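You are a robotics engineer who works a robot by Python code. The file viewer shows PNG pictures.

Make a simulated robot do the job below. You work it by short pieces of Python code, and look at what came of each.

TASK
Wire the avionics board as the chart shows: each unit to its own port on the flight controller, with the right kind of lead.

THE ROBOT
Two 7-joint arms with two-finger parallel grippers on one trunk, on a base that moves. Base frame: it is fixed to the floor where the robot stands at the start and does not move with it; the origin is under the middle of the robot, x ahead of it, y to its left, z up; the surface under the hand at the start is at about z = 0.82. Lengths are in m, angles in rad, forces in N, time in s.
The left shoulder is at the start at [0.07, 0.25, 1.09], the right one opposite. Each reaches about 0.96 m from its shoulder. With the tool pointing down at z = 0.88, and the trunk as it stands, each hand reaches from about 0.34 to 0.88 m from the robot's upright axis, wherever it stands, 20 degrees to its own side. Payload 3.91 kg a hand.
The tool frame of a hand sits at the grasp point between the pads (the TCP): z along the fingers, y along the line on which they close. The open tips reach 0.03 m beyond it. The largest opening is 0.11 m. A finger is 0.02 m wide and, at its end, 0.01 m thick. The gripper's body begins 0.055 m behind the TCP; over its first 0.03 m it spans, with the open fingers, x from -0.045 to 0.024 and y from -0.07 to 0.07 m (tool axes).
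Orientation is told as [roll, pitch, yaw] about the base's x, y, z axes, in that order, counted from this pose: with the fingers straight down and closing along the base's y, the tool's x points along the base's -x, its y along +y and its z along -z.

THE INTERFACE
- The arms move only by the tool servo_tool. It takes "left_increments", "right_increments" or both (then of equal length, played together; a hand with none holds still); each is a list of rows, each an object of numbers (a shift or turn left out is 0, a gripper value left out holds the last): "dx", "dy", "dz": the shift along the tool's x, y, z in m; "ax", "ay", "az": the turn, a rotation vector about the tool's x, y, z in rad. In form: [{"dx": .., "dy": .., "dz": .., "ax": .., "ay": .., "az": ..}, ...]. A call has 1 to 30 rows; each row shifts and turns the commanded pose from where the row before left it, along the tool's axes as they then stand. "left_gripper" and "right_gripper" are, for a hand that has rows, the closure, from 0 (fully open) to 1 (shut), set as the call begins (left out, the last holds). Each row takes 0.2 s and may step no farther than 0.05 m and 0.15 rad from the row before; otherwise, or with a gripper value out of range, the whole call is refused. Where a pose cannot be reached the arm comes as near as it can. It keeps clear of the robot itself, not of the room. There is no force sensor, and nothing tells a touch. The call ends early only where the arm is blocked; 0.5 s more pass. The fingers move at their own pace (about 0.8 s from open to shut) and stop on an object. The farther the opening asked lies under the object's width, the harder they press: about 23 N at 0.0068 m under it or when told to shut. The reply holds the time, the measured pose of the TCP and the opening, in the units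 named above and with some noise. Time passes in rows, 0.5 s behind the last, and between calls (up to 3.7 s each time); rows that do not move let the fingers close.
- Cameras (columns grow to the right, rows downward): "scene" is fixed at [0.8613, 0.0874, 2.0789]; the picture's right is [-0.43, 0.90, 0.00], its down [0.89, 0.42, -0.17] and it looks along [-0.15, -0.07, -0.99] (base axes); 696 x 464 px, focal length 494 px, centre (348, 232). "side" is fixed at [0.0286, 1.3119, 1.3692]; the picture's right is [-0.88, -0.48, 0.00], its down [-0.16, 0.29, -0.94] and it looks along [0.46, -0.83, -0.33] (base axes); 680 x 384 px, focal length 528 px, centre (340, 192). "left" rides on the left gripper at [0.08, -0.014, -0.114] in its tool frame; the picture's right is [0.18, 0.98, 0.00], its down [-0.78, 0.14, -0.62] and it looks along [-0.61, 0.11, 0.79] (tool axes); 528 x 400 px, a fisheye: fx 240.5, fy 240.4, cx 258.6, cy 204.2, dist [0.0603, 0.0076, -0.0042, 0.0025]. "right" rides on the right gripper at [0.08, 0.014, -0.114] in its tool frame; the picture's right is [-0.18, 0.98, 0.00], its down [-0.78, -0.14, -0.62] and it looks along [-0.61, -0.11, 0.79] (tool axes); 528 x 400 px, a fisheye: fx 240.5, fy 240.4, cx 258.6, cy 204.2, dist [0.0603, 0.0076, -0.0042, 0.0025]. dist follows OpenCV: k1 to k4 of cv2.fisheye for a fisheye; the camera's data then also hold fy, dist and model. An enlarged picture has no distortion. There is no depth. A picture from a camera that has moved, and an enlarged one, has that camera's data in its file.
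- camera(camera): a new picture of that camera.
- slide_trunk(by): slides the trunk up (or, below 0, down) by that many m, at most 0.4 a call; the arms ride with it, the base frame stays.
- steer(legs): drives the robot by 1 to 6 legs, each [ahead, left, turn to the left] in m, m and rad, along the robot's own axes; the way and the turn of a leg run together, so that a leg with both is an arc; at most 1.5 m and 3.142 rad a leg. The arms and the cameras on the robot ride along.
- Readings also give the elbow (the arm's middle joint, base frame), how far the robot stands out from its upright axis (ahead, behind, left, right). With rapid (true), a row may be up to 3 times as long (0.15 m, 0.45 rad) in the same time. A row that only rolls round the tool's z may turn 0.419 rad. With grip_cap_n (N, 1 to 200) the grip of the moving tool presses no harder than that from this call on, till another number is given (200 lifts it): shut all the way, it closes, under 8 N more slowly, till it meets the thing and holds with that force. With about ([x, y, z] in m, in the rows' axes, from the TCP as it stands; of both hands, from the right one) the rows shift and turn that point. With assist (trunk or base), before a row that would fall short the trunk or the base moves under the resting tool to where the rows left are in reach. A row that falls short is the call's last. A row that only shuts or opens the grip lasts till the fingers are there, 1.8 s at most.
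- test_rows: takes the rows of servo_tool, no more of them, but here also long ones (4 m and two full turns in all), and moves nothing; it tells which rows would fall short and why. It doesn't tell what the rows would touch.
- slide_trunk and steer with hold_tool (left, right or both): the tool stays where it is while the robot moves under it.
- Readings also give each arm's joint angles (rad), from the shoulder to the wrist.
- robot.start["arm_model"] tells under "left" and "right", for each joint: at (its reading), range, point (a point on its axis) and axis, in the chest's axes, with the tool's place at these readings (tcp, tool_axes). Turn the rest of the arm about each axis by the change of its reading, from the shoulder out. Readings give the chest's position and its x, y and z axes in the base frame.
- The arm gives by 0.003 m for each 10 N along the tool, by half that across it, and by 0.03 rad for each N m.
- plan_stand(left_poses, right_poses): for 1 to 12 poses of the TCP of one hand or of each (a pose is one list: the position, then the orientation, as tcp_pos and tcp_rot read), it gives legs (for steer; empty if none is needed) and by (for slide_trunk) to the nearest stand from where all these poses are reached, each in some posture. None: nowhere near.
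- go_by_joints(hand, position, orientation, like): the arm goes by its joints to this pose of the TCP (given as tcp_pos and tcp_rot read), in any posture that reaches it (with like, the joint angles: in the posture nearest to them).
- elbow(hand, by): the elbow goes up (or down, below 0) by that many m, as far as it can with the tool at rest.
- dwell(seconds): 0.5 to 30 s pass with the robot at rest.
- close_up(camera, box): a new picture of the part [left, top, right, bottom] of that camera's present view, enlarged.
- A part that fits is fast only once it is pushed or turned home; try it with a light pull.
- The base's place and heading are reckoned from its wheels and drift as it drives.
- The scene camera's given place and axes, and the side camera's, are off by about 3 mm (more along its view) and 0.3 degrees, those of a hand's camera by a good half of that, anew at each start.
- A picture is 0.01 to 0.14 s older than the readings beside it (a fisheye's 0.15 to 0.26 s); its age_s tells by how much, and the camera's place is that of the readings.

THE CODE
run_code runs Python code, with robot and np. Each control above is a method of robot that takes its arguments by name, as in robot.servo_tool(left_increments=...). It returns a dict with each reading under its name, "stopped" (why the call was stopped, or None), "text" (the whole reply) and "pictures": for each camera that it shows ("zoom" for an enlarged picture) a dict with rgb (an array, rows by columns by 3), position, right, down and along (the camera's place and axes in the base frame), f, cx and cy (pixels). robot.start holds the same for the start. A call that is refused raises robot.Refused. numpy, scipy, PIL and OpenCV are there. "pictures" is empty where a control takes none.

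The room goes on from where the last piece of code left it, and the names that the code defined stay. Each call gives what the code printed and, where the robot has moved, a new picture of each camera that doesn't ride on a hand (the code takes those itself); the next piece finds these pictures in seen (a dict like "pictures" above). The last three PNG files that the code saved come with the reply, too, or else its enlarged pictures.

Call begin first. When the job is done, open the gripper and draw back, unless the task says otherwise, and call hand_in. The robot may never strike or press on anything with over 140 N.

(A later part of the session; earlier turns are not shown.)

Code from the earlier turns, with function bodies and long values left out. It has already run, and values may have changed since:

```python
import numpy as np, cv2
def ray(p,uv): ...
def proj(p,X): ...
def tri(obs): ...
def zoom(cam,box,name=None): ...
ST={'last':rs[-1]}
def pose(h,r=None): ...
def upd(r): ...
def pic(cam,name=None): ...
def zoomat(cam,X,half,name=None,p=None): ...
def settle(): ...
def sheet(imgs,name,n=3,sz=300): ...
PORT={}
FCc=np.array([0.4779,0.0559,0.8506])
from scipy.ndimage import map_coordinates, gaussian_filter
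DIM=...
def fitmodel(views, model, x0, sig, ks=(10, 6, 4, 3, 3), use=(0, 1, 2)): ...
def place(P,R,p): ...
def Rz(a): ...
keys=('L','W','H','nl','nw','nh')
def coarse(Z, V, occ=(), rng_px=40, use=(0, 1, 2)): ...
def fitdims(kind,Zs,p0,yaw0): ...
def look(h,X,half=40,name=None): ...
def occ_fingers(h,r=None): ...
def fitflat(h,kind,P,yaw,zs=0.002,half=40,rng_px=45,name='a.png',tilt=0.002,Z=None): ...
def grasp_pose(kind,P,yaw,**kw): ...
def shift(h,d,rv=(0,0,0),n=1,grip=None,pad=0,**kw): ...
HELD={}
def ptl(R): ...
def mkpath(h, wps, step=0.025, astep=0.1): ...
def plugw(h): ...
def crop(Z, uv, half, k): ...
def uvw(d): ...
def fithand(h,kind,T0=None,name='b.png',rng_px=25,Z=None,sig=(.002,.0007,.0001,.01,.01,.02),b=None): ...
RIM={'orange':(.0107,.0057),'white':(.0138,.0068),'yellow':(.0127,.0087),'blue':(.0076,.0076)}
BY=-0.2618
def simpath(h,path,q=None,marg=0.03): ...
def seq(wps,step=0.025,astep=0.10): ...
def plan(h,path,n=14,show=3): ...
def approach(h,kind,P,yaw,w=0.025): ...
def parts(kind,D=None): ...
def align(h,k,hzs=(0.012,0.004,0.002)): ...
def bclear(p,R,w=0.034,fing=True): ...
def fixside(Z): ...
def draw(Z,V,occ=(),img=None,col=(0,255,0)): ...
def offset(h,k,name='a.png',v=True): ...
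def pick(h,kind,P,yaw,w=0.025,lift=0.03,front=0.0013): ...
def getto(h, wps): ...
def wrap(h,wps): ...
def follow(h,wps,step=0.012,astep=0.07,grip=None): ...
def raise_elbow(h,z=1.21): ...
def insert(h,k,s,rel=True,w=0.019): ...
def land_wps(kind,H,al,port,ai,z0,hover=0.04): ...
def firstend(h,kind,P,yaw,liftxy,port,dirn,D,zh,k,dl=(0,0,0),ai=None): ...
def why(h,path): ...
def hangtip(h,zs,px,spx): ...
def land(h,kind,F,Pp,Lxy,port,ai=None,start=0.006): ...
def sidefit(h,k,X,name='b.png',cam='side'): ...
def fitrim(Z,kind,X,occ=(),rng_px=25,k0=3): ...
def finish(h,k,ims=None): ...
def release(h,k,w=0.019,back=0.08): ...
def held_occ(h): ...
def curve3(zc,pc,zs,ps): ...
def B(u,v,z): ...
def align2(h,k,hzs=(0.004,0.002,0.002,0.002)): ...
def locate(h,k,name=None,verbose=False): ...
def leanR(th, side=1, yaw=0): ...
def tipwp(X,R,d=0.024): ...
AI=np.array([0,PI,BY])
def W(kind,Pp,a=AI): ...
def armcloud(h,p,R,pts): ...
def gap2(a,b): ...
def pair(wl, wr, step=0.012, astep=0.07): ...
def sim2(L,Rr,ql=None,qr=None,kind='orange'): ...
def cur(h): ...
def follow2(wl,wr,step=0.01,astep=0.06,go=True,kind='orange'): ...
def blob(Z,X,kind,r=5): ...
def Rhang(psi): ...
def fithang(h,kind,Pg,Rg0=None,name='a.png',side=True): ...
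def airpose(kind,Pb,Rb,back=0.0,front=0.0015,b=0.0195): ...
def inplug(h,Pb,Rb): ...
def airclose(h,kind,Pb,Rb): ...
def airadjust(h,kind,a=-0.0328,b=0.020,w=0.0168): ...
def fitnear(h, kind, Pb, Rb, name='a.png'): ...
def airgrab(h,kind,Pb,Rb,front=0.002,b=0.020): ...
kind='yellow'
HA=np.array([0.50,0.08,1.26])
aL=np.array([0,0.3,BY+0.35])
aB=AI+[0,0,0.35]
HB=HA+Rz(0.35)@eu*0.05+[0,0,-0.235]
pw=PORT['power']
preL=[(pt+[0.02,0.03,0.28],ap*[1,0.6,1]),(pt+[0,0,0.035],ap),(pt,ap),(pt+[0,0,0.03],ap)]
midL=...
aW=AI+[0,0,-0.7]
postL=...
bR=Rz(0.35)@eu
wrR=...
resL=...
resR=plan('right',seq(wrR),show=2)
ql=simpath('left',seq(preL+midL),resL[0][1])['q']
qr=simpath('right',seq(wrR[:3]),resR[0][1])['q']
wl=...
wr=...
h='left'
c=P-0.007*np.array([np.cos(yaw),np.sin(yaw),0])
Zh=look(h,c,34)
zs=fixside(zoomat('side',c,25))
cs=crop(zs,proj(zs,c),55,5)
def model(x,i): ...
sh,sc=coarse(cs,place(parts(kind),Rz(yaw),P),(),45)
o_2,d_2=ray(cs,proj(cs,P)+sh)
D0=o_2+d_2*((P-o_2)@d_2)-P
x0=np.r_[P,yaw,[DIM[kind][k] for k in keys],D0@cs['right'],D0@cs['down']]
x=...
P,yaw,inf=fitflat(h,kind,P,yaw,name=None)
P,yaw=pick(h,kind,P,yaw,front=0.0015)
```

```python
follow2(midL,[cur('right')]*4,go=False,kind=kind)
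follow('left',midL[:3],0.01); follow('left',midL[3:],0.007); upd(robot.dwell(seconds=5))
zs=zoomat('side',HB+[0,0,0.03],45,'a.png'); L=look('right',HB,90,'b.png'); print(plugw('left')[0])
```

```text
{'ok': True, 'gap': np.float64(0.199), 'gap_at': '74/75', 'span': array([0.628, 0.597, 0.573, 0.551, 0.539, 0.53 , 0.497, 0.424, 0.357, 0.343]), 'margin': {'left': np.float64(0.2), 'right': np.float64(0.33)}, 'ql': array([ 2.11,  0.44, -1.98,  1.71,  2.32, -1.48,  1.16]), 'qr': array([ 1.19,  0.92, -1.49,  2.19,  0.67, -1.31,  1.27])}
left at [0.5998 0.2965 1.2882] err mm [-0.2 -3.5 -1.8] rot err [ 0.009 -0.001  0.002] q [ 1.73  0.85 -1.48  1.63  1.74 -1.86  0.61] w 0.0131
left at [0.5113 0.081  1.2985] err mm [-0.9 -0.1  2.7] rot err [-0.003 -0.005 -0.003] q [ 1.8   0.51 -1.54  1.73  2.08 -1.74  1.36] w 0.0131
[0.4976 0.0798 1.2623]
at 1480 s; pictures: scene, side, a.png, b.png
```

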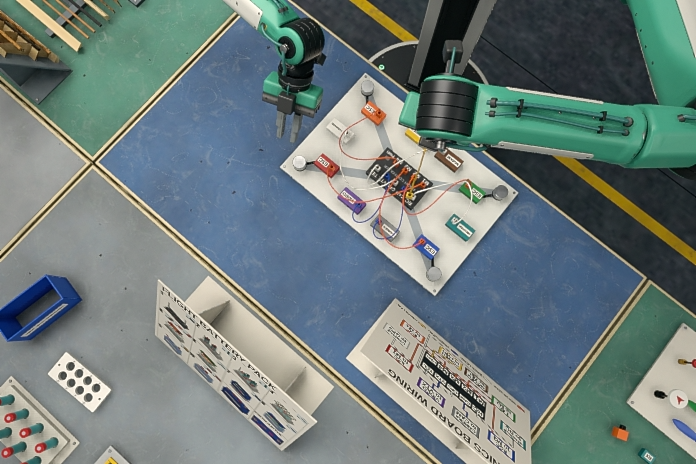

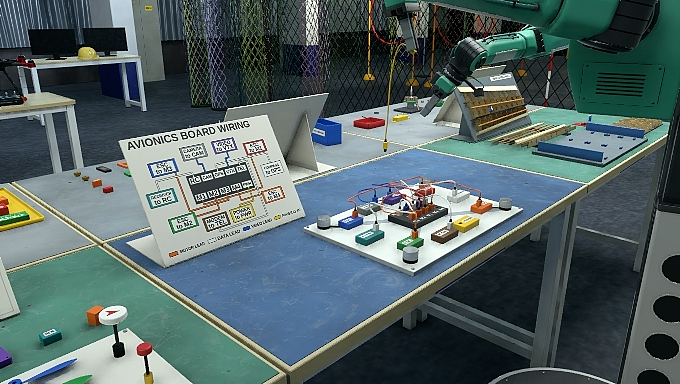

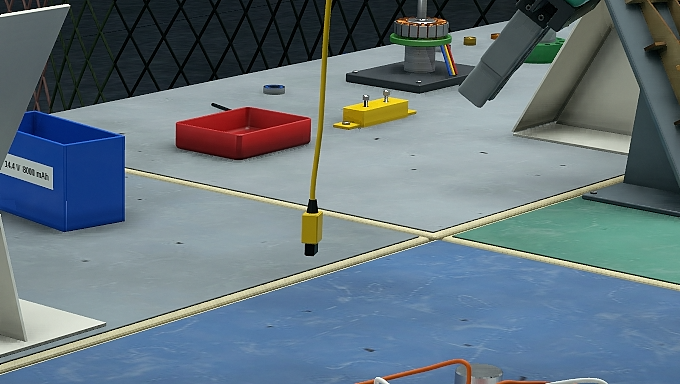

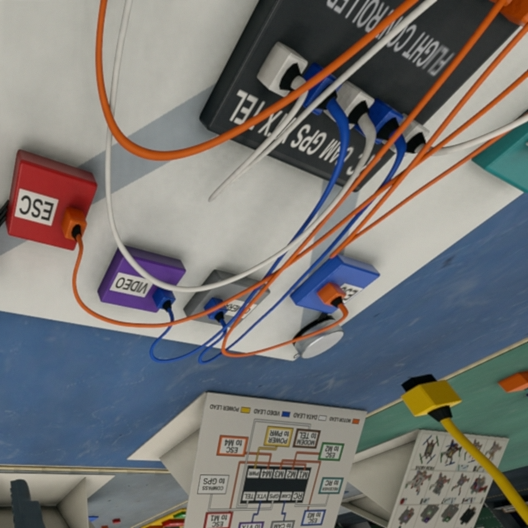

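```python
c,e=tri([(L,(430,398)),(fixside(zs),(312,228))]); print(c,e); HB=c-[0,0,0.009]
h='right'
wr=[W(kind,HB-0.09*bR+[0,-0.1,0.025],aB),W(kind,HB-0.09*bR+[0,0,0.005],aB)]
follow2([cur('left')]*2,wr,go=False,kind=kind); follow(h,wr,0.012,grip=1-0.04/0.11); upd(robot.dwell(seconds=1))
Pb,Rb=fithang(h,kind,HB)
```

```text
[0.561  0.0944 1.0313] [array([ 0.2, -0.7]), array([-0.3, -0.6])]
{'ok': True, 'gap': np.float64(0.075), 'gap_at': '31/32', 'span': array([0.337, 0.309, 0.283, 0.261, 0.244, 0.231, 0.226, 0.226, 0.23 ]), 'margin': {'left': np.float64(0.31), 'right': np.float64(0.25)}, 'ql': array([ 2.12,  0.45, -1.97,  1.71,  2.32, -1.49,  1.16]), 'qr': array([ 1.55,  0.04, -1.96,  2.01,  0.81, -1.48,  2.05])}
right at [0.4505 0.0853 1.0598] err mm [0.5 0.7 0.9] rot err [-0.005 -0.005  0.002] q [ 1.1   0.13 -1.59  2.02  0.5  -1.79  1.66] w 0.04
hanging at [0.5583 0.0926 1.0226] turn about u,v,z [0.006 0.017 0.43 ] side view offset mm (right,down) [-0.8  0.5] {'n': 407, 'inl': 0.83, 'med': 0.59}
at 1487 s; pictures: scene, side, a.png
```

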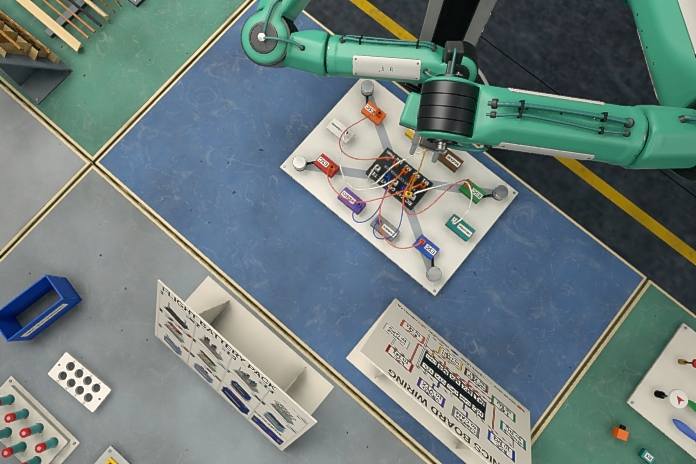

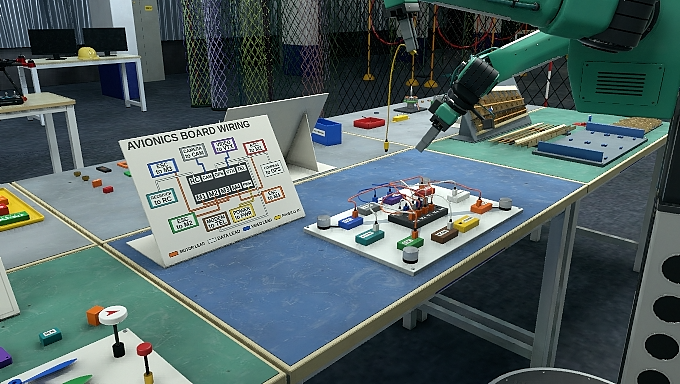

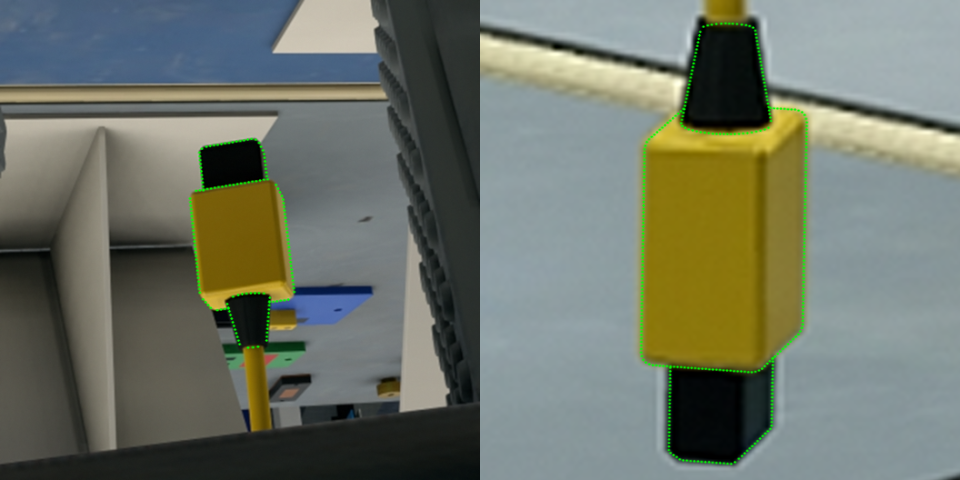

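```python
Pb,Rb=airgrab(h,kind,Pb,Rb,front=0.0019,b=0.0198)
airclose(h,kind,Pb,Rb)
```

```text
{'ok': True, 'gap': np.float64(0.025), 'gap_at': '10/11', 'span': array([0.228, 0.228, 0.228, 0.228, 0.228, 0.228, 0.228, 0.229, 0.23 , 0.231, 0.232, 0.232]), 'margin': {'left': np.float64(0.31), 'right': np.float64(0.28)}, 'ql': array([ 2.09,  0.45, -1.95,  1.71,  2.3 , -1.5 ,  1.18]), 'qr': array([ 1.37,  0.17, -1.75,  1.82,  0.71, -1.41,  1.63])}
right at [0.5206 0.086  1.0559] err mm [1.  0.3 0.2] rot err [-0.001 -0.001 -0.003] q [ 1.15  0.18 -1.55  1.88  0.56 -1.59  1.49] w 0.04
right at [0.539  0.0887 1.0553] err mm [-0.3 -0.4 -0.1] rot err [-0.001 -0.     0.   ] w 0.028
near fit: moved [0.9 0.9 0. ] [ 0.018  0.001 -0.   ] {'n': 164, 'inl': 0.84, 'med': 0.63}
(array([-33.21,  -0.49,  20.31]), array([-0.   ,  0.   ,  0.001]))
near fit: moved [0.8 0.9 0. ] [ 0.016  0.001 -0.   ] {'n': 164, 'inl': 0.85, 'med': 0.65}
(array([-33.07,  -0.41,  20.32]), array([-0.   ,  0.   ,  0.001]))
0.013
{'n': 100, 'inl': 0.86, 'med': 0.46, 'tcp_in_plug': [-32.15, -0.07, 20.91], 'rot': [0.013, 0.017, 0.018]}
at 1493 s; pictures: scene, side, a.png, b.png, c.png
```

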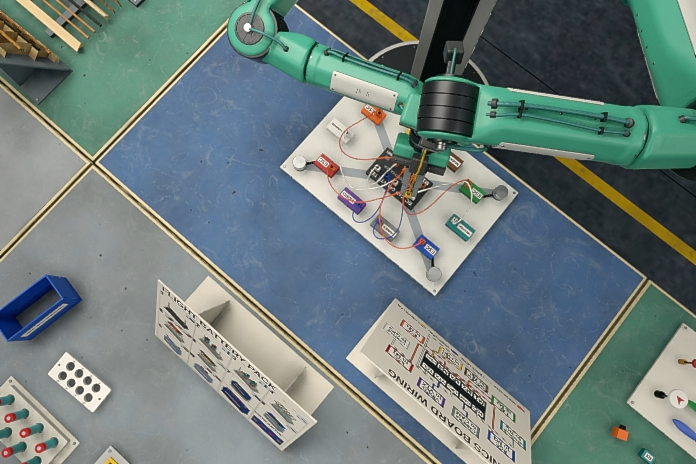

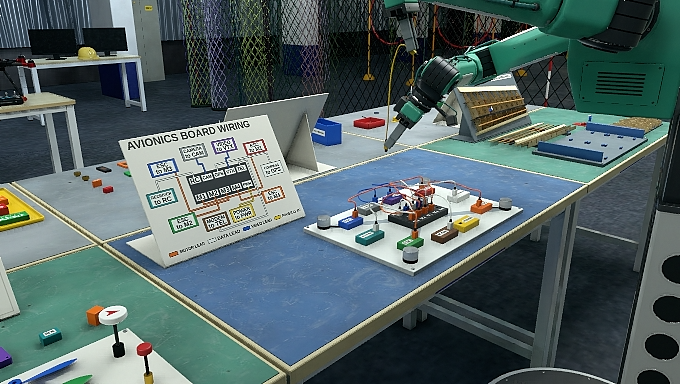

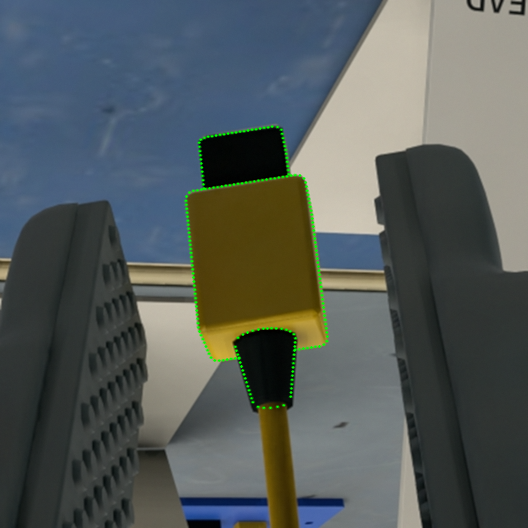

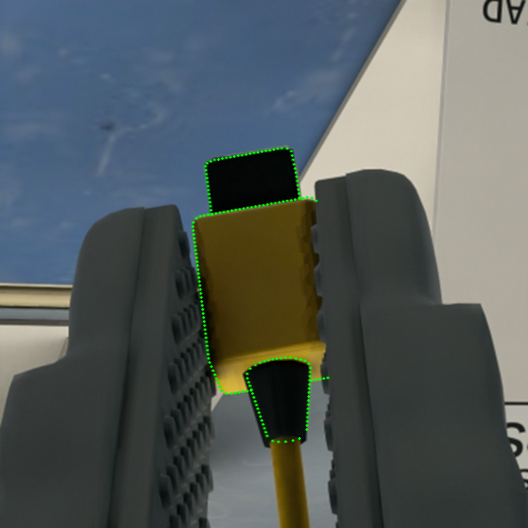

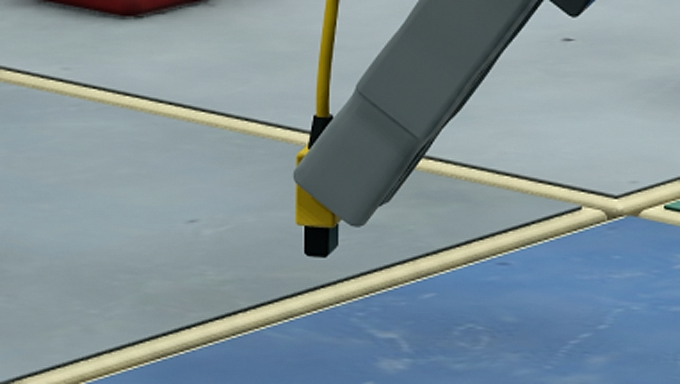

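```python
print(uvw(plugw('right')[0]-FCc),uvw(plugw('left')[0]-FCc))
wl=[W(kind,B(45,110,350),np.array([0,0.2,BY+0.15])),W(kind,B(25,110,270),np.array([0,-0.1,BY-0.3])),W(kind,B(-30,90,185),aW),W(kind,B(-35,72,135),aW)]
wr=[W(kind,B(40,5,175),aB),W(kind,B(-10,-35,160),AI+[0,0,0.25]),W(kind,B(-62,-60,100),AI+[0,0,0.1]),W(kind,B(-60,-62,40))]
follow2(wl,wr,0.008,kind=kind); settle()
follow2([W(kind,B(-25,72,125),aW),W(kind,B(-20,72,120),aW)],[W(kind,B(-35,-60,25)),W(kind,B(-21,-58,21))],0.005,kind=kind); settle()
zoomat('scene',B(-30,0,60),70,'b.png'); zoomat('side',B(-20,-20,70),55,'c.png')
T,inf=fithand(h,kind,b=HELD[h]['b'],name=None); print(inf); HELD[h]['T']=T
X,tip,er=offset(h,'PWR')
```

```text
[ 68.64  55.92 169.82] [ 12.83  29.13 411.12]
{'ok': True, 'gap': np.float64(0.032), 'gap_at': '0/47', 'span': array([0.228, 0.206, 0.198, 0.193, 0.185, 0.182, 0.179, 0.177, 0.173, 0.167, 0.166]), 'margin': {'left': np.float64(0.22), 'right': np.float64(0.31)}, 'ql': array([ 1.38,  0.99, -1.96,  2.26,  0.76, -0.69,  0.62]), 'qr': array([ 1.21,  0.07, -2.11,  1.98,  0.57, -1.7 ,  2.42])}
left [0.4502 0.1516 1.0163] [-0.3 -0.5 -0.6] [ 1.2   1.02 -1.75  2.26  0.8  -0.77  0.51]
right [0.3849 0.0176 0.9229] [1.7 0.5 1. ] [ 0.84  0.22 -1.76  1.99  0.24 -1.87  2.02]
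{'ok': True, 'gap': np.float64(0.047), 'gap_at': '8/9', 'span': array([0.164, 0.164, 0.165, 0.165, 0.165, 0.166, 0.165, 0.164, 0.163, 0.163]), 'margin': {'left': np.float64(0.27), 'right': np.float64(0.18)}, 'ql': array([ 1.19,  0.98, -1.76,  2.19,  0.8 , -0.74,  0.49]), 'qr': array([ 1.14,  0.15, -2.04,  1.89,  0.48, -1.64,  2.27])}
left [0.4653 0.15   1.0025] [0.4 1.8 0.6] [ 1.18  0.99 -1.75  2.2   0.8  -0.74  0.49]
right [0.4215 0.01   0.9038] [-0.4 -0.9  0.9] [ 0.87  0.24 -1.76  1.9   0.25 -1.76  1.98]
{'n': 99, 'inl': 0.92, 'med': 0.47, 'tcp_in_plug': [-32.22, -0.03, 20.9], 'rot': [0.01, 0.001, 0.016]}
PWR tip-port uvz [ 0.39 -0.3  13.52] turn [ 0.021 -0.004  0.013] n=6 rim=True res=0.35 su=0.17 d=[-1.84 -0.95 -0.12] rv=[-0.    -0.001  0.003]
at 1508 s; pictures: scene, side, b.png, c.png, a.png
```

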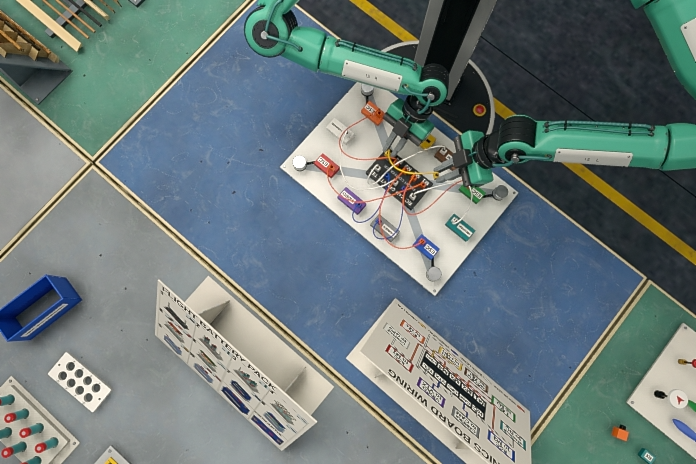

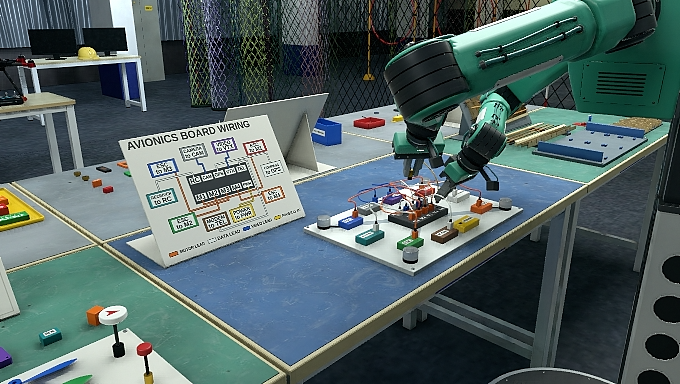

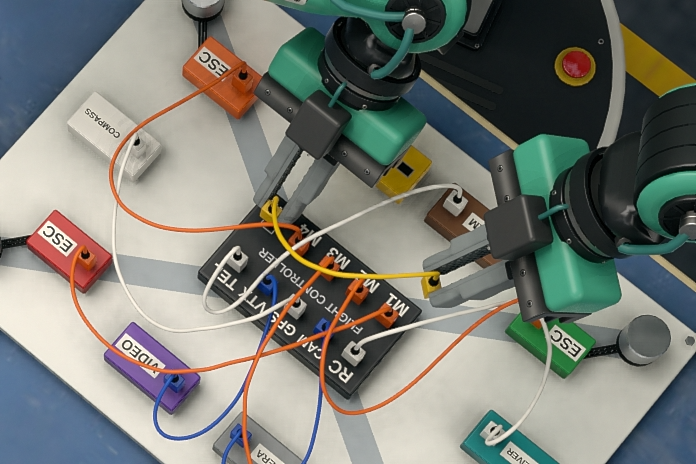

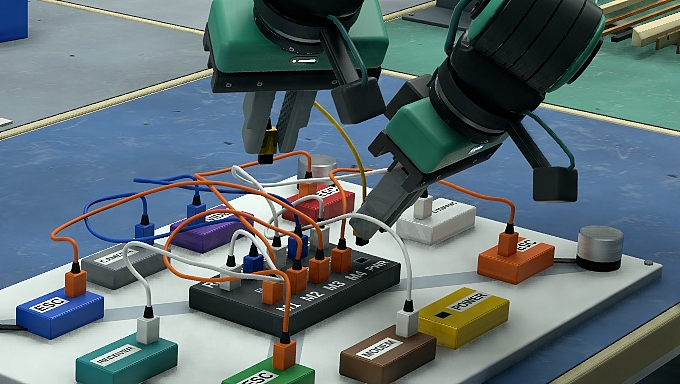

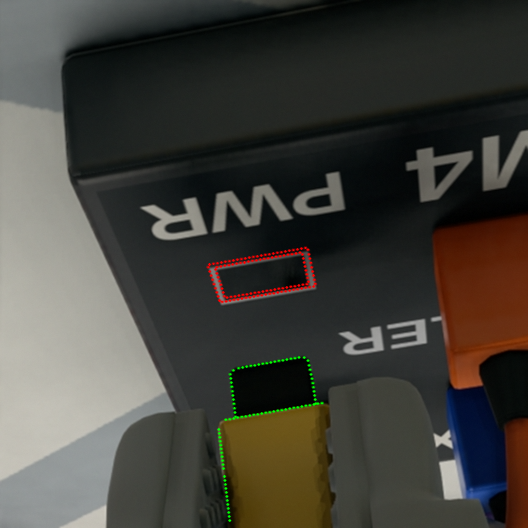

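```python
shift('left',[0,-0.004,-0.008],n=2)
X,tip,er=align(h,'PWR',(0.008,0.004,0.003))
s=sidefit(h,'PWR',X)
```

```text
PWR tip-port uvz [ 0.15 -0.23 13.63] turn [ 0.021 -0.005  0.013] n=6 rim=True res=0.33 su=0.15 d=[-1.67 -0.94 -0.35] rv=[-0.    -0.002  0.002]
PWR tip-port uvz [-0.43 -0.17  8.84] turn [-0.002  0.005  0.004] n=6 rim=True res=0.39 su=0.18 d=[-2.64 -1.75 -1.59] rv=[ 0.    -0.002  0.001]
PWR tip-port uvz [ 0.3  -0.2   3.72] turn [-0.002  0.002 -0.005] n=6 rim=True res=0.37 su=0.18 d=[-0.91 -1.37 -0.11] rv=[ 0.001 -0.002  0.003]
PWR tip-port uvz [-0.88 -0.13  2.69] turn [-0.002  0.002 -0.005] n=6 rim=True res=0.37 su=0.18 d=[-1.16 -0.36 -0.08] rv=[ 0.001 -0.002  0.003]
PWR tip-port uvz [-0.28 -0.02  1.95] turn [-0.002  0.002 -0.004] n=6 rim=True res=0.35 su=0.17 d=[-0.69 -0.19 -0.95] rv=[ 0.001 -0.002  0.003]
side: along sight 0.7 mm -> tip-port [ 0.33 -0.06  1.61] rim shift 30 -29 px per mm [-12.    3.8]
at 1512 s; pictures: scene, side, a.png, b.png
```

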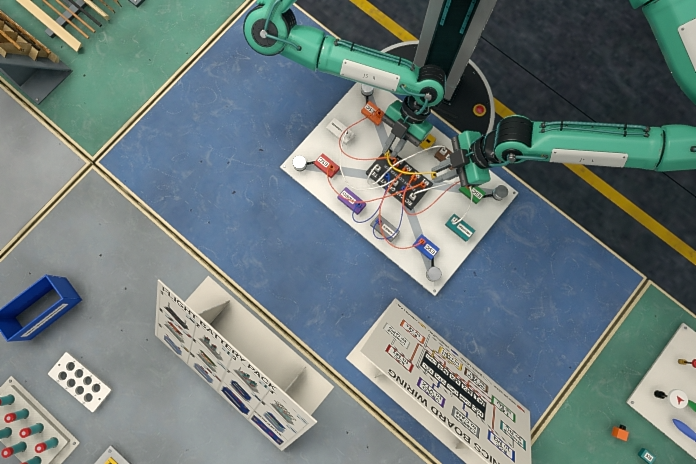

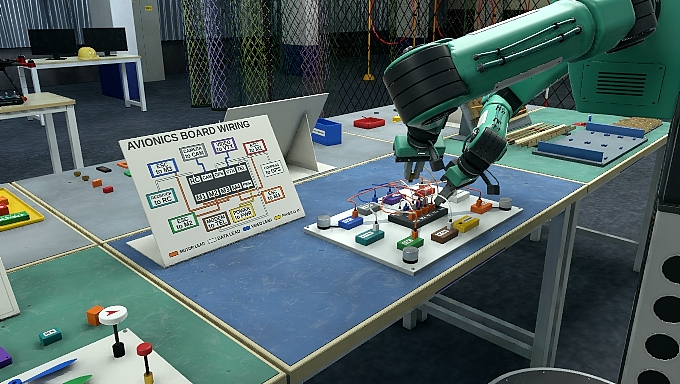

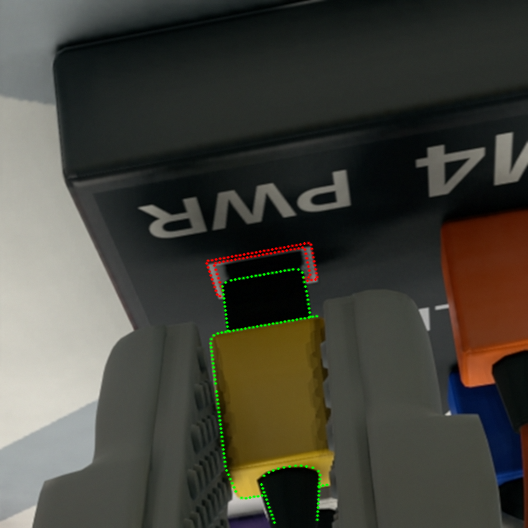

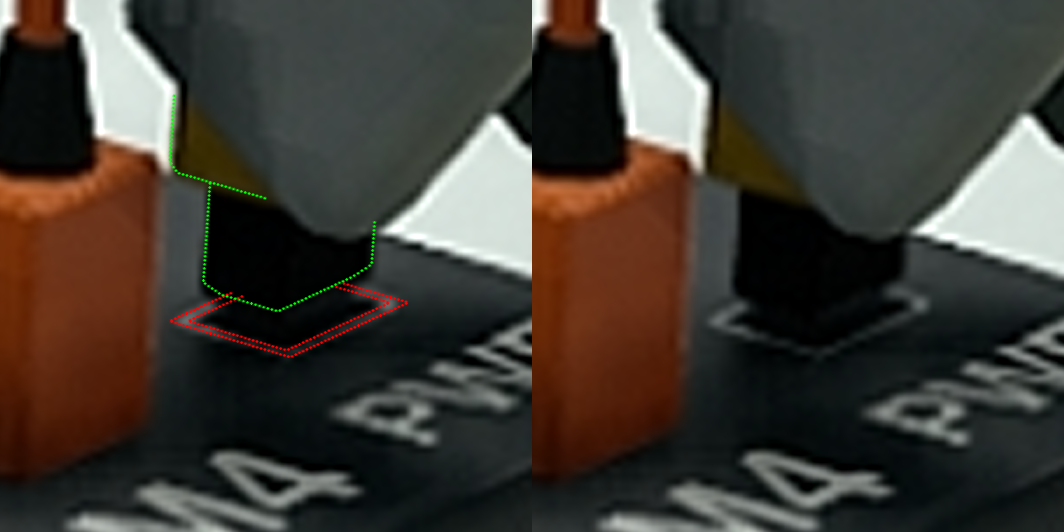

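```python
ok=insert(h,'PWR',0.0006,rel=False)
if ok: release(h,'PWR',w=0.018,back=0.03)
zoomat('side',B(-20,-20,70),55,'c.png')
```

```text
PWR tip-port uvz [ 0.09 -0.13  1.73] turn [-0.002  0.002 -0.004] n=6 rim=True res=0.35 su=0.15 d=[-0.55 -0.12 -1.02] rv=[ 0.001 -0.002  0.004]
PWR tip-port uvz [ 0.27  0.05 -2.16] turn [ 0.005  0.    -0.003] n=6 rim=True res=0.35 su=0.16 d=[-1.55 -0.22 -2.23] rv=[-0.002 -0.001  0.004]
PWR tip-port uvz [ 0.17  0.2  -8.01] turn [0.01 0.01 0.  ] n=4 rim=False res=0.02 su=0.37 d=[-0.98 -1.07 -0.95] rv=[ 0.001 -0.     0.002]
PWR tip-port uvz [ 0.28  0.28 -7.99] turn [ 0.003 -0.008 -0.005] n=4 rim=False res=0.01 su=0.36 d=[-0.64 -0.58 -0.1 ] rv=[ 0.001 -0.     0.003]
depth pressed -7.92, under pull -7.83 mm [-31.82, 0.05, 20.91] 0.6
holds: True
seated: gap 0.54 mm turn [ 0.006 -0.001  0.032] {'n': 82, 'inl': 0.9, 'med': 0.34} n=5 rim=False res=0.03 su=0.21 d=[-1.49 -0.35  0.37] rv=[ 0.001 -0.     0.003]
at 1522 s; pictures: scene, side, a.png, b.png, c.png
```

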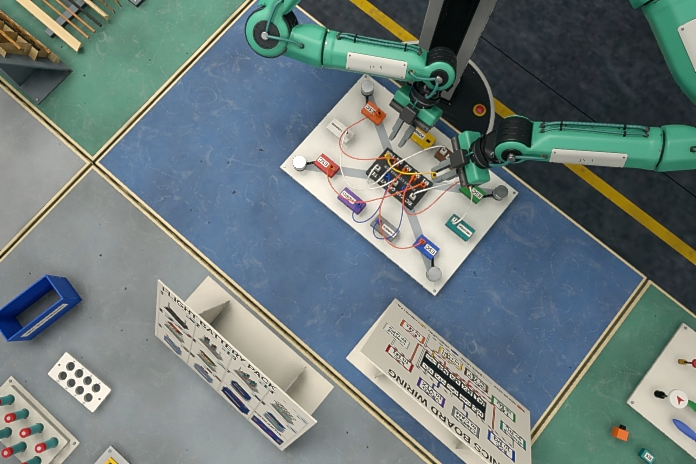

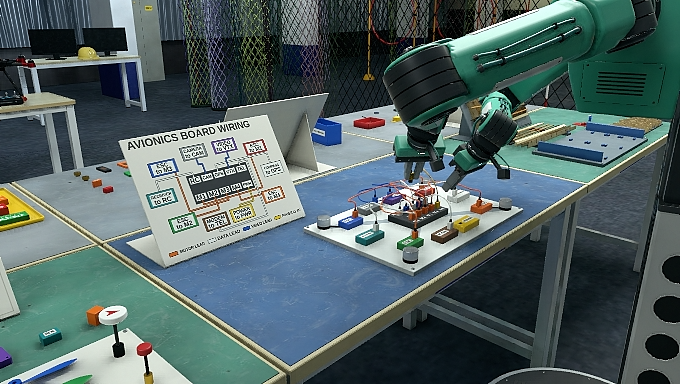

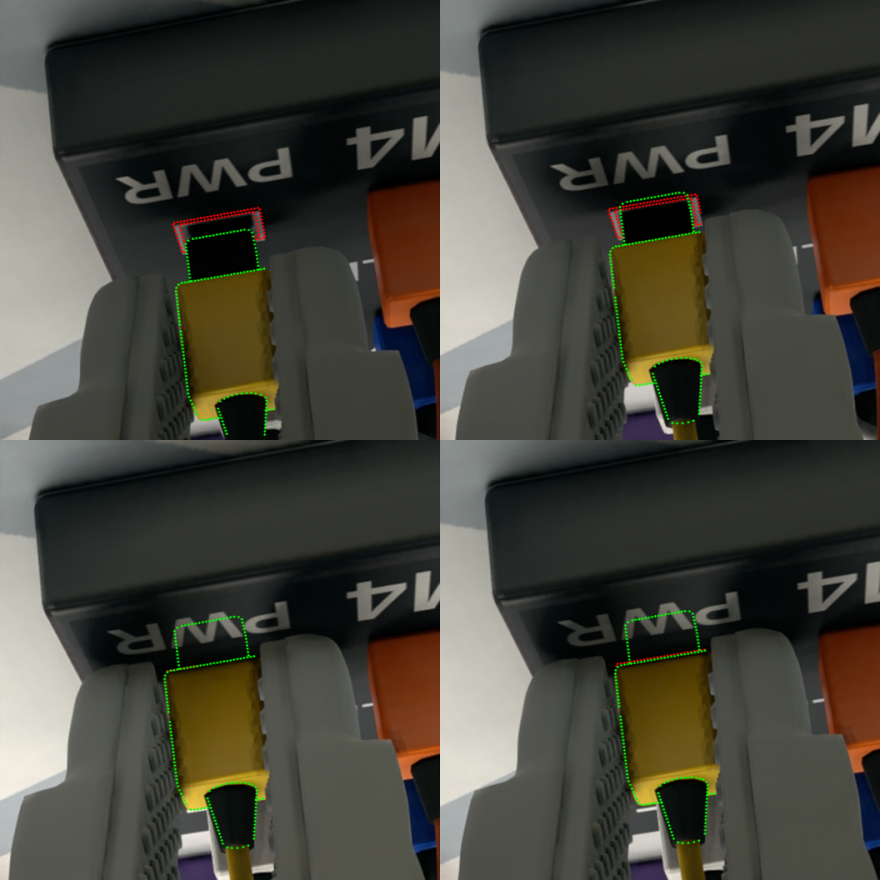

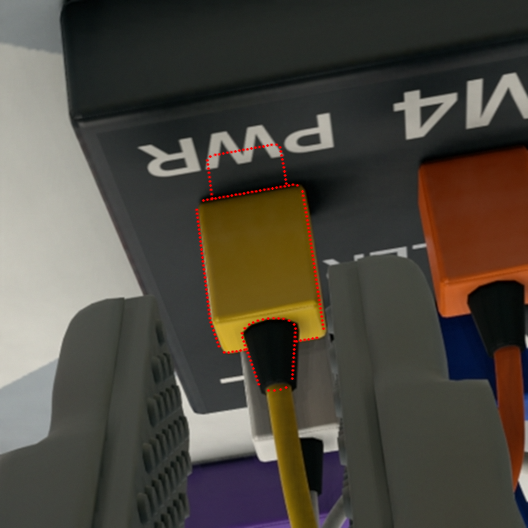

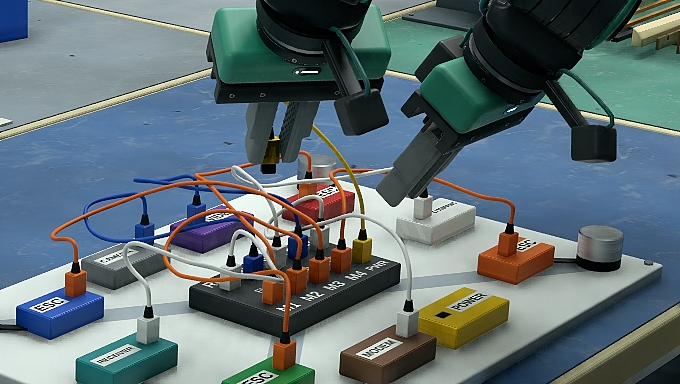

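```python
p=pose('right')[0]
wr=[(p+[0.0,-0.01,0.05],np.array([0,-0.4,BY])),(np.array([0.40,-0.15,1.04]),np.array([0,-0.1,BY])),(np.array([0.47,-0.45,1.17]),np.array([0,-0.2,BY]))]
follow2([cur('left')]*3,wr,go=False,kind=kind); follow('right',wr,0.015)
h='left'
wl=[W(kind,B(-60,25,120),AI+[0,0,-0.45]),W(kind,B(-112,-15,95),AI+[0,0,-0.15]),W(kind,B(-125,-12,55)),W(kind,pw+[0,0,0.033])]
print(simpath(h,mkpath(h,wl))); follow(h,wl,0.007); settle()
T,inf=fithand(h,kind,b=HELD[h]['b'],name=None); print(inf); HELD[h]['T']=T
zoomat('scene',B(-70,-10,50),60,'c.png')
X,tip,er=align(h,'power',(0.013,0.005,0.004))
s=sidefit(h,'power',X)
```

```text
{'ok': True, 'gap': np.float64(0.03), 'gap_at': '1/57', 'span': array([0.141, 0.157, 0.218, 0.281, 0.343, 0.407, 0.473, 0.539, 0.606, 0.606]), 'margin': {'left': np.float64(0.34), 'right': np.float64(0.18)}, 'ql': array([ 1.17,  0.97, -1.76,  2.18,  0.78, -0.74,  0.5 ]), 'qr': array([ 1.86,  1.48, -1.89,  2.12,  1.42, -1.41,  0.91])}
right at [ 0.4667 -0.4512  1.1688] err mm [-3.3 -1.2 -1.2] rot err [ 0.003  0.    -0.004] q [ 1.    1.48 -0.98  2.14  1.39 -1.49  0.91] w 0.0179
{'ok': True, 'margin': np.float64(0.1), 'elbow': np.float64(1.11), 'clear': np.float64(0.296), 'q': array([ 0.71,  0.66, -1.8 ,  2.29, -0.05, -1.47,  1.53])}
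left at [0.3348 0.0903 0.9135] err mm [-0.   2.6 -1.2] rot err [-0.    -0.     0.003] q [ 0.63  0.68 -1.71  2.3  -0.07 -1.47  1.46] w 0.0131
{'n': 102, 'inl': 0.95, 'med': 0.46, 'tcp_in_plug': [-33.07, -0.13, 20.14], 'rot': [-0.009, -0.003, -0.009]}
power tip-port uvz [-1.22  3.34 23.41] turn [-0.01  -0.001 -0.011] n=5 rim=True res=0.09 su=0.25 d=[-0.45 -0.64 -0.88] rv=[ 0.001 -0.     0.002]
power tip-port uvz [ 0.64  0.33 13.16] turn [-0.004  0.002  0.001] n=5 rim=True res=0.21 su=0.25 d=[-3.11 -1.4   0.16] rv=[ 0.002 -0.001  0.003]
power tip-port uvz [-1.    0.81  4.92] turn [ 0.009 -0.001 -0.002] n=5 rim=True res=0.07 su=0.26 d=[-1.33 -1.37 -0.2 ] rv=[ 0.001 -0.    -0.001]
power tip-port uvz [ 1.18 -0.42  3.51] turn [-0.006  0.001 -0.001] n=5 rim=True res=0.15 su=0.25 d=[-1.77 -1.31 -0.14] rv=[ 0.002 -0.     0.002]
power tip-port uvz [-0.79 -0.62  1.92] turn [-0.007 -0.001  0.001] n=5 rim=True res=0.23 su=0.28 d=[-1.96 -1.8  -0.09] rv=[ 0.003 -0.001  0.005]
power tip-port uvz [-0.3  -0.53  2.42] turn [-0.007 -0.001  0.001] n=5 rim=True res=0.21 su=0.27 d=[-0.52 -0.23 -0.79] rv=[ 0.003 -0.001  0.005]
power tip-port uvz [-0.28 -0.43  1.87] turn [-0.007 -0.001 -0.005] n=5 rim=True res=0.06 su=0.25 d=[-0.6  -0.46 -0.14] rv=[ 0.001 -0.    -0.001]
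side: along sight 0.2 mm -> tip-port [-0.11 -0.41  1.78] rim shift 26 -13 px per mm [-14.7   4.3]
at 1543 s; pictures: scene, side, c.png, a.png, b.png
```

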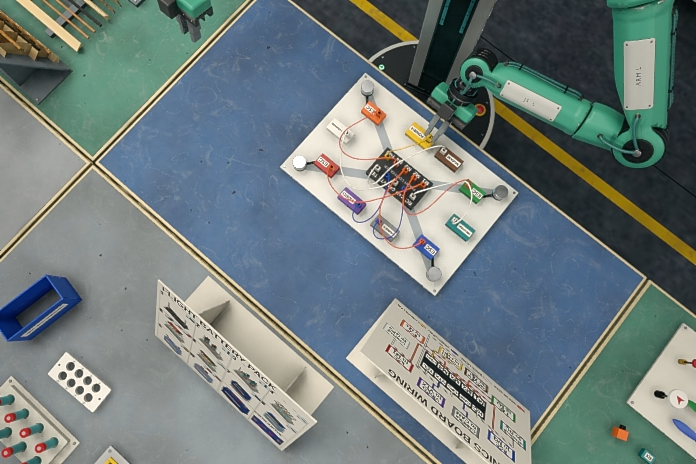

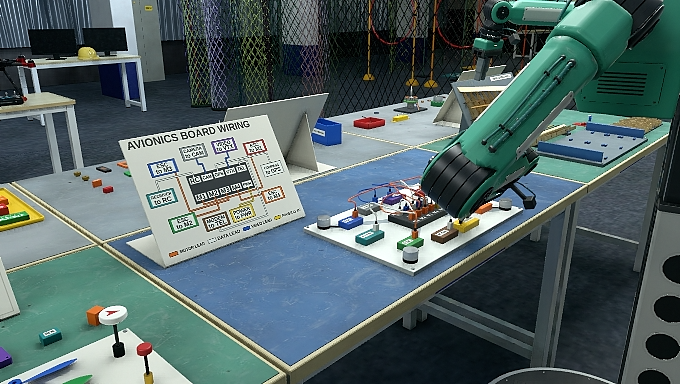

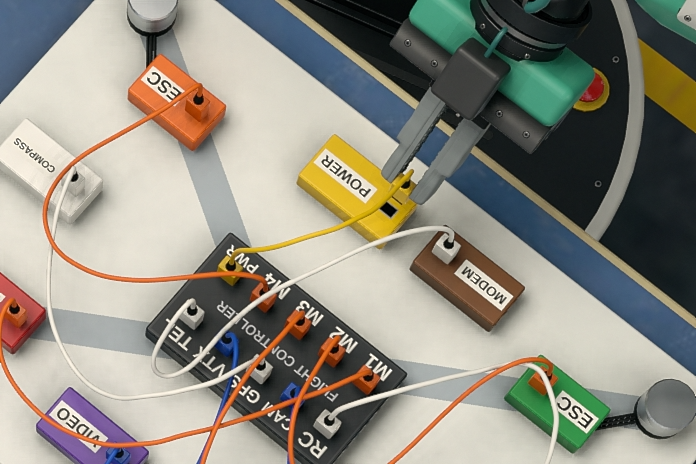

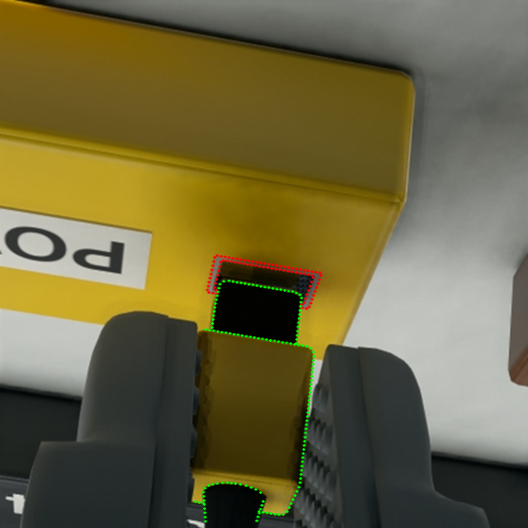

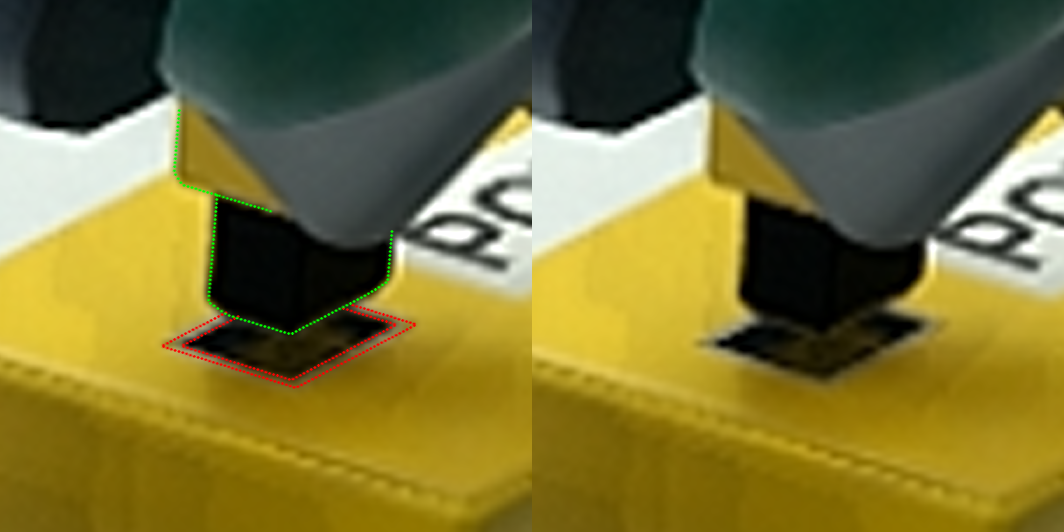

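```python
print(ST['last']['left_elbow'])
ok=insert(h,'power',0.0002,rel=False)
if ok: release(h,'power',w=0.02,back=0.02)
```

```text
[0.2568, 0.4838, 1.0933]
power tip-port uvz [-0.04 -0.41  1.76] turn [-0.007 -0.001 -0.004] n=5 rim=True res=0.09 su=0.25 d=[-0.67 -0.46 -0.13] rv=[ 0.002 -0.    -0.   ]
power tip-port uvz [ 0.09  0.33 -1.44] turn [-0.006  0.001 -0.004] n=5 rim=True res=0.16 su=0.25 d=[-0.26 -1.22  0.84] rv=[ 0.001 -0.     0.001]
power tip-port uvz [-0.04  0.42 -8.11] turn [-0.004  0.012 -0.002] n=3 rim=False res=0.03 su=0.60 d=[-0.49 -1.01 -0.36] rv=[ 0.    -0.     0.001]
power tip-port uvz [-0.15  0.44 -7.71] turn [-0.007 -0.006 -0.001] n=3 rim=False res=0.01 su=0.59 d=[-0.06 -0.2  -0.16] rv=[-0.     0.     0.001]
depth pressed -8.12, under pull -7.77 mm [-32.9, -0.27, 20.16] 0.58
holds: True
seated: gap 0.68 mm turn [ 0.002 -0.003  0.023] {'n': 84, 'inl': 0.81, 'med': 0.47} n=4 rim=False res=0.02 su=0.44 d=[-1.04  1.38 -0.31] rv=[ 0.001 -0.     0.001]
at 1553 s; pictures: scene, side, a.png, b.png
```

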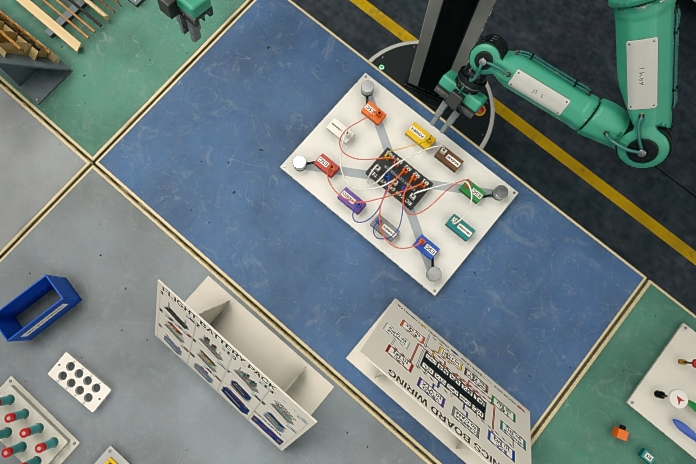

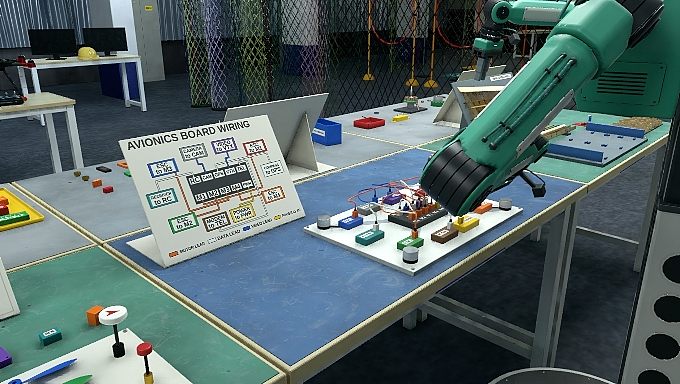

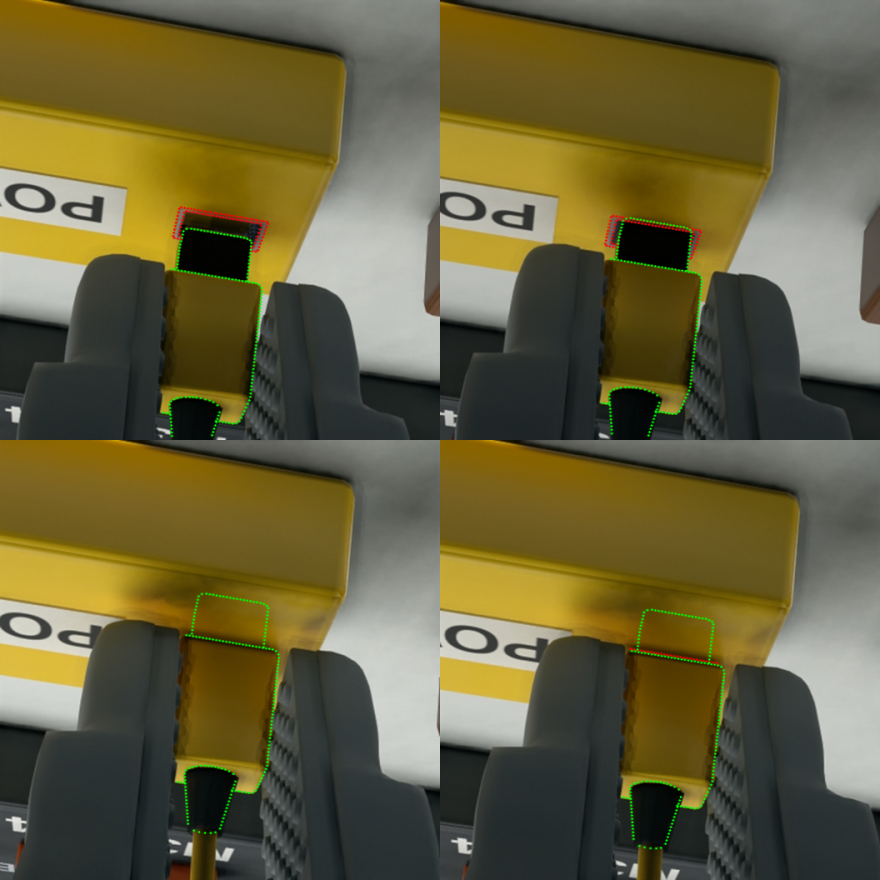

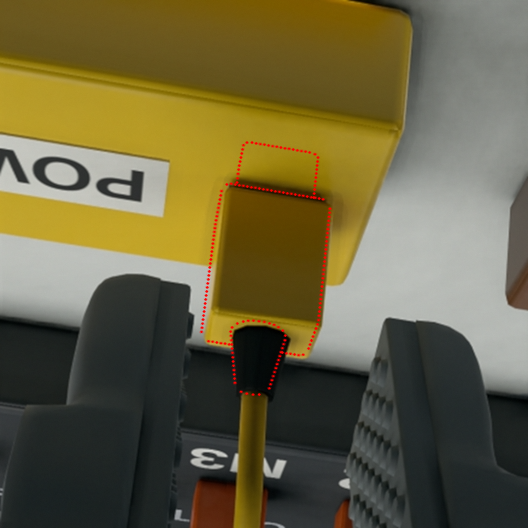

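```python
p=pose('left')[0]
wl=[(p+[0.0,0.005,0.05],np.array([0,-0.2,BY])),(p+[0.01,0.02,0.1],np.array([0,0.1,BY])),(np.array([0.37,0.25,1.03]),np.array([0,0.2,BY])),(np.array([0.43,0.42,1.1]),np.array([0,0,BY])),(np.array([0.45,0.50,1.22]),np.array([0,-0.3,BY]))]
follow2(wl,[cur('right')]*5,go=False,kind=kind); follow('left',wl,0.012); raise_elbow('left',1.4)
upd(robot.dwell(seconds=2))
zoom('scene',[275,65,525,300],'a.png')
zoomat('side',B(-10,0,10),42,'b.png')
zoom('side',[125,110,305,260],'c.png')
```

```text
{'ok': True, 'gap': np.float64(0.331), 'gap_at': '6/63', 'span': array([0.608, 0.602, 0.619, 0.676, 0.733, 0.784, 0.837, 0.886, 0.92 , 0.953]), 'margin': {'left': np.float64(0.12), 'right': np.float64(0.38)}, 'ql': array([ 1.74,  1.66, -1.61,  2.09,  1.57, -1.39,  0.17]), 'qr': array([ 1.23,  1.48, -1.22,  2.13,  1.39, -1.47,  0.92])}
left at [0.4515 0.5017 1.2185] err mm [ 1.5  1.7 -1.5] rot err [-0.004  0.003 -0.001] q [ 1.12  1.69 -1.05  2.09  1.6  -1.3   0.16] w 0.02
elbow [0.0482, 0.6478, 1.3951]
at 1569 s; pictures: scene, side, a.png, b.png, c.png
```

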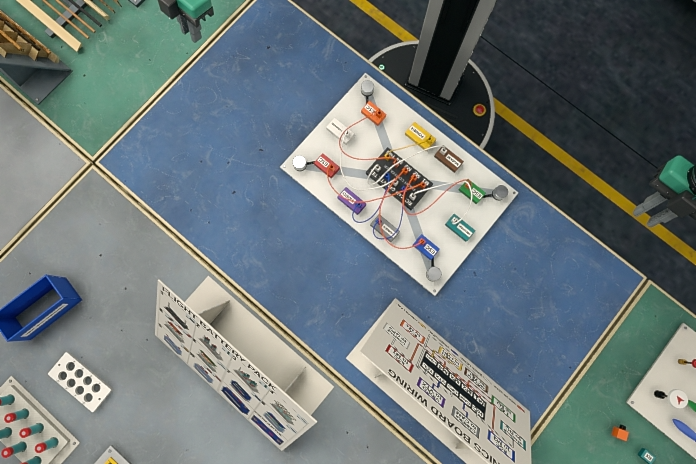

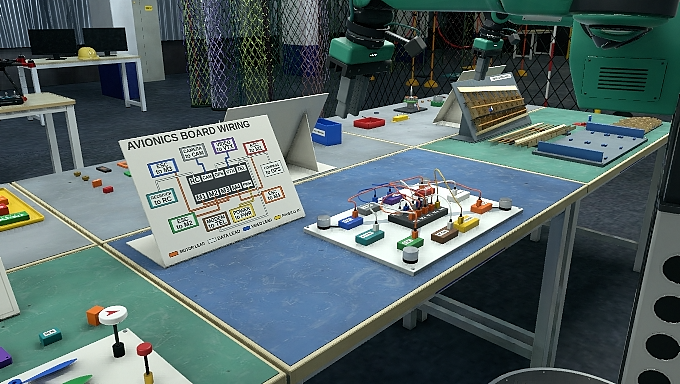

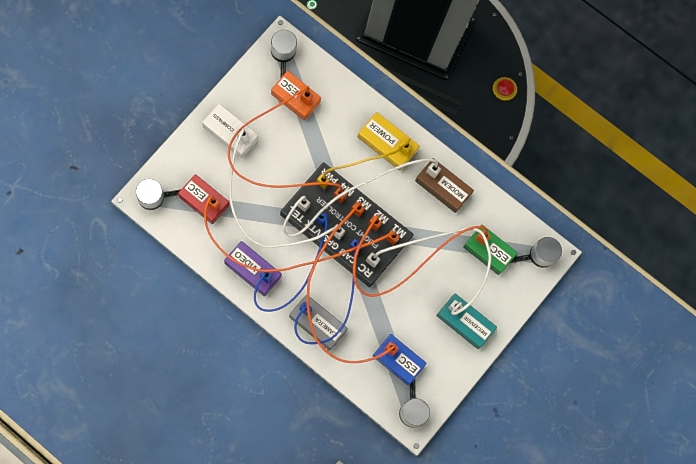

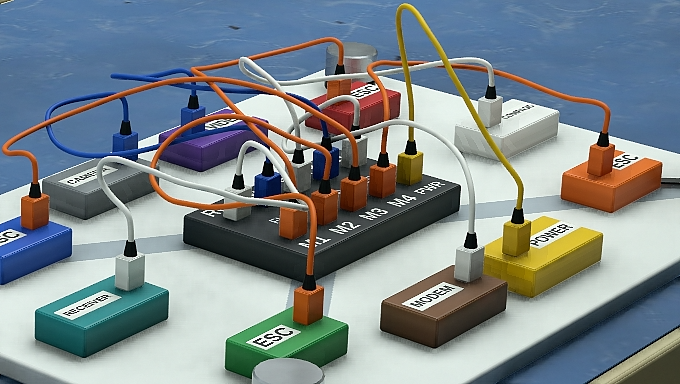

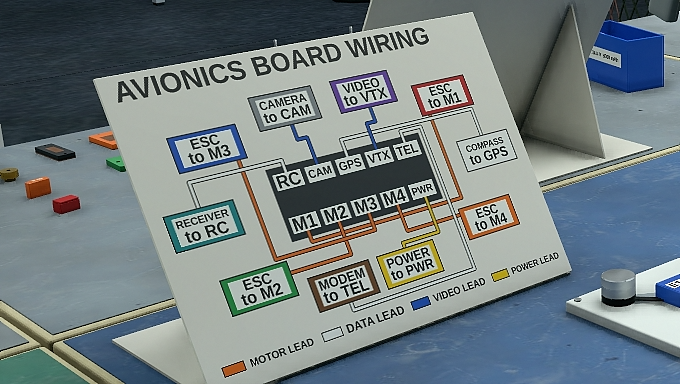

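```python
Sd=pic('side'); ims=[]
for k in ['blueESC','redESC','greenESC','orangeESC','receiver','compass','modem','power','camera','video','M1','M2','M3','M4','PWR','RC','CAM','GPS','VTX','TEL']:
    z=fixside(zoomat('side',PORT[k]+[0,0,0.008],25,None,Sd)); c=crop(z,proj(z,PORT[k]+[0,0,0.008]),42,4); im=c['rgb'].copy(); cv2.putText(im,k,(5,24),cv2.FONT_HERSHEY_SIMPLEX,0.8,(255,0,255),2); ims.append(im)
sheet(ims[:10],'a.png',5,250); sheet(ims[10:],'b.png',5,250)
```

```text
at 1569 s; pictures: a.png, b.png
```

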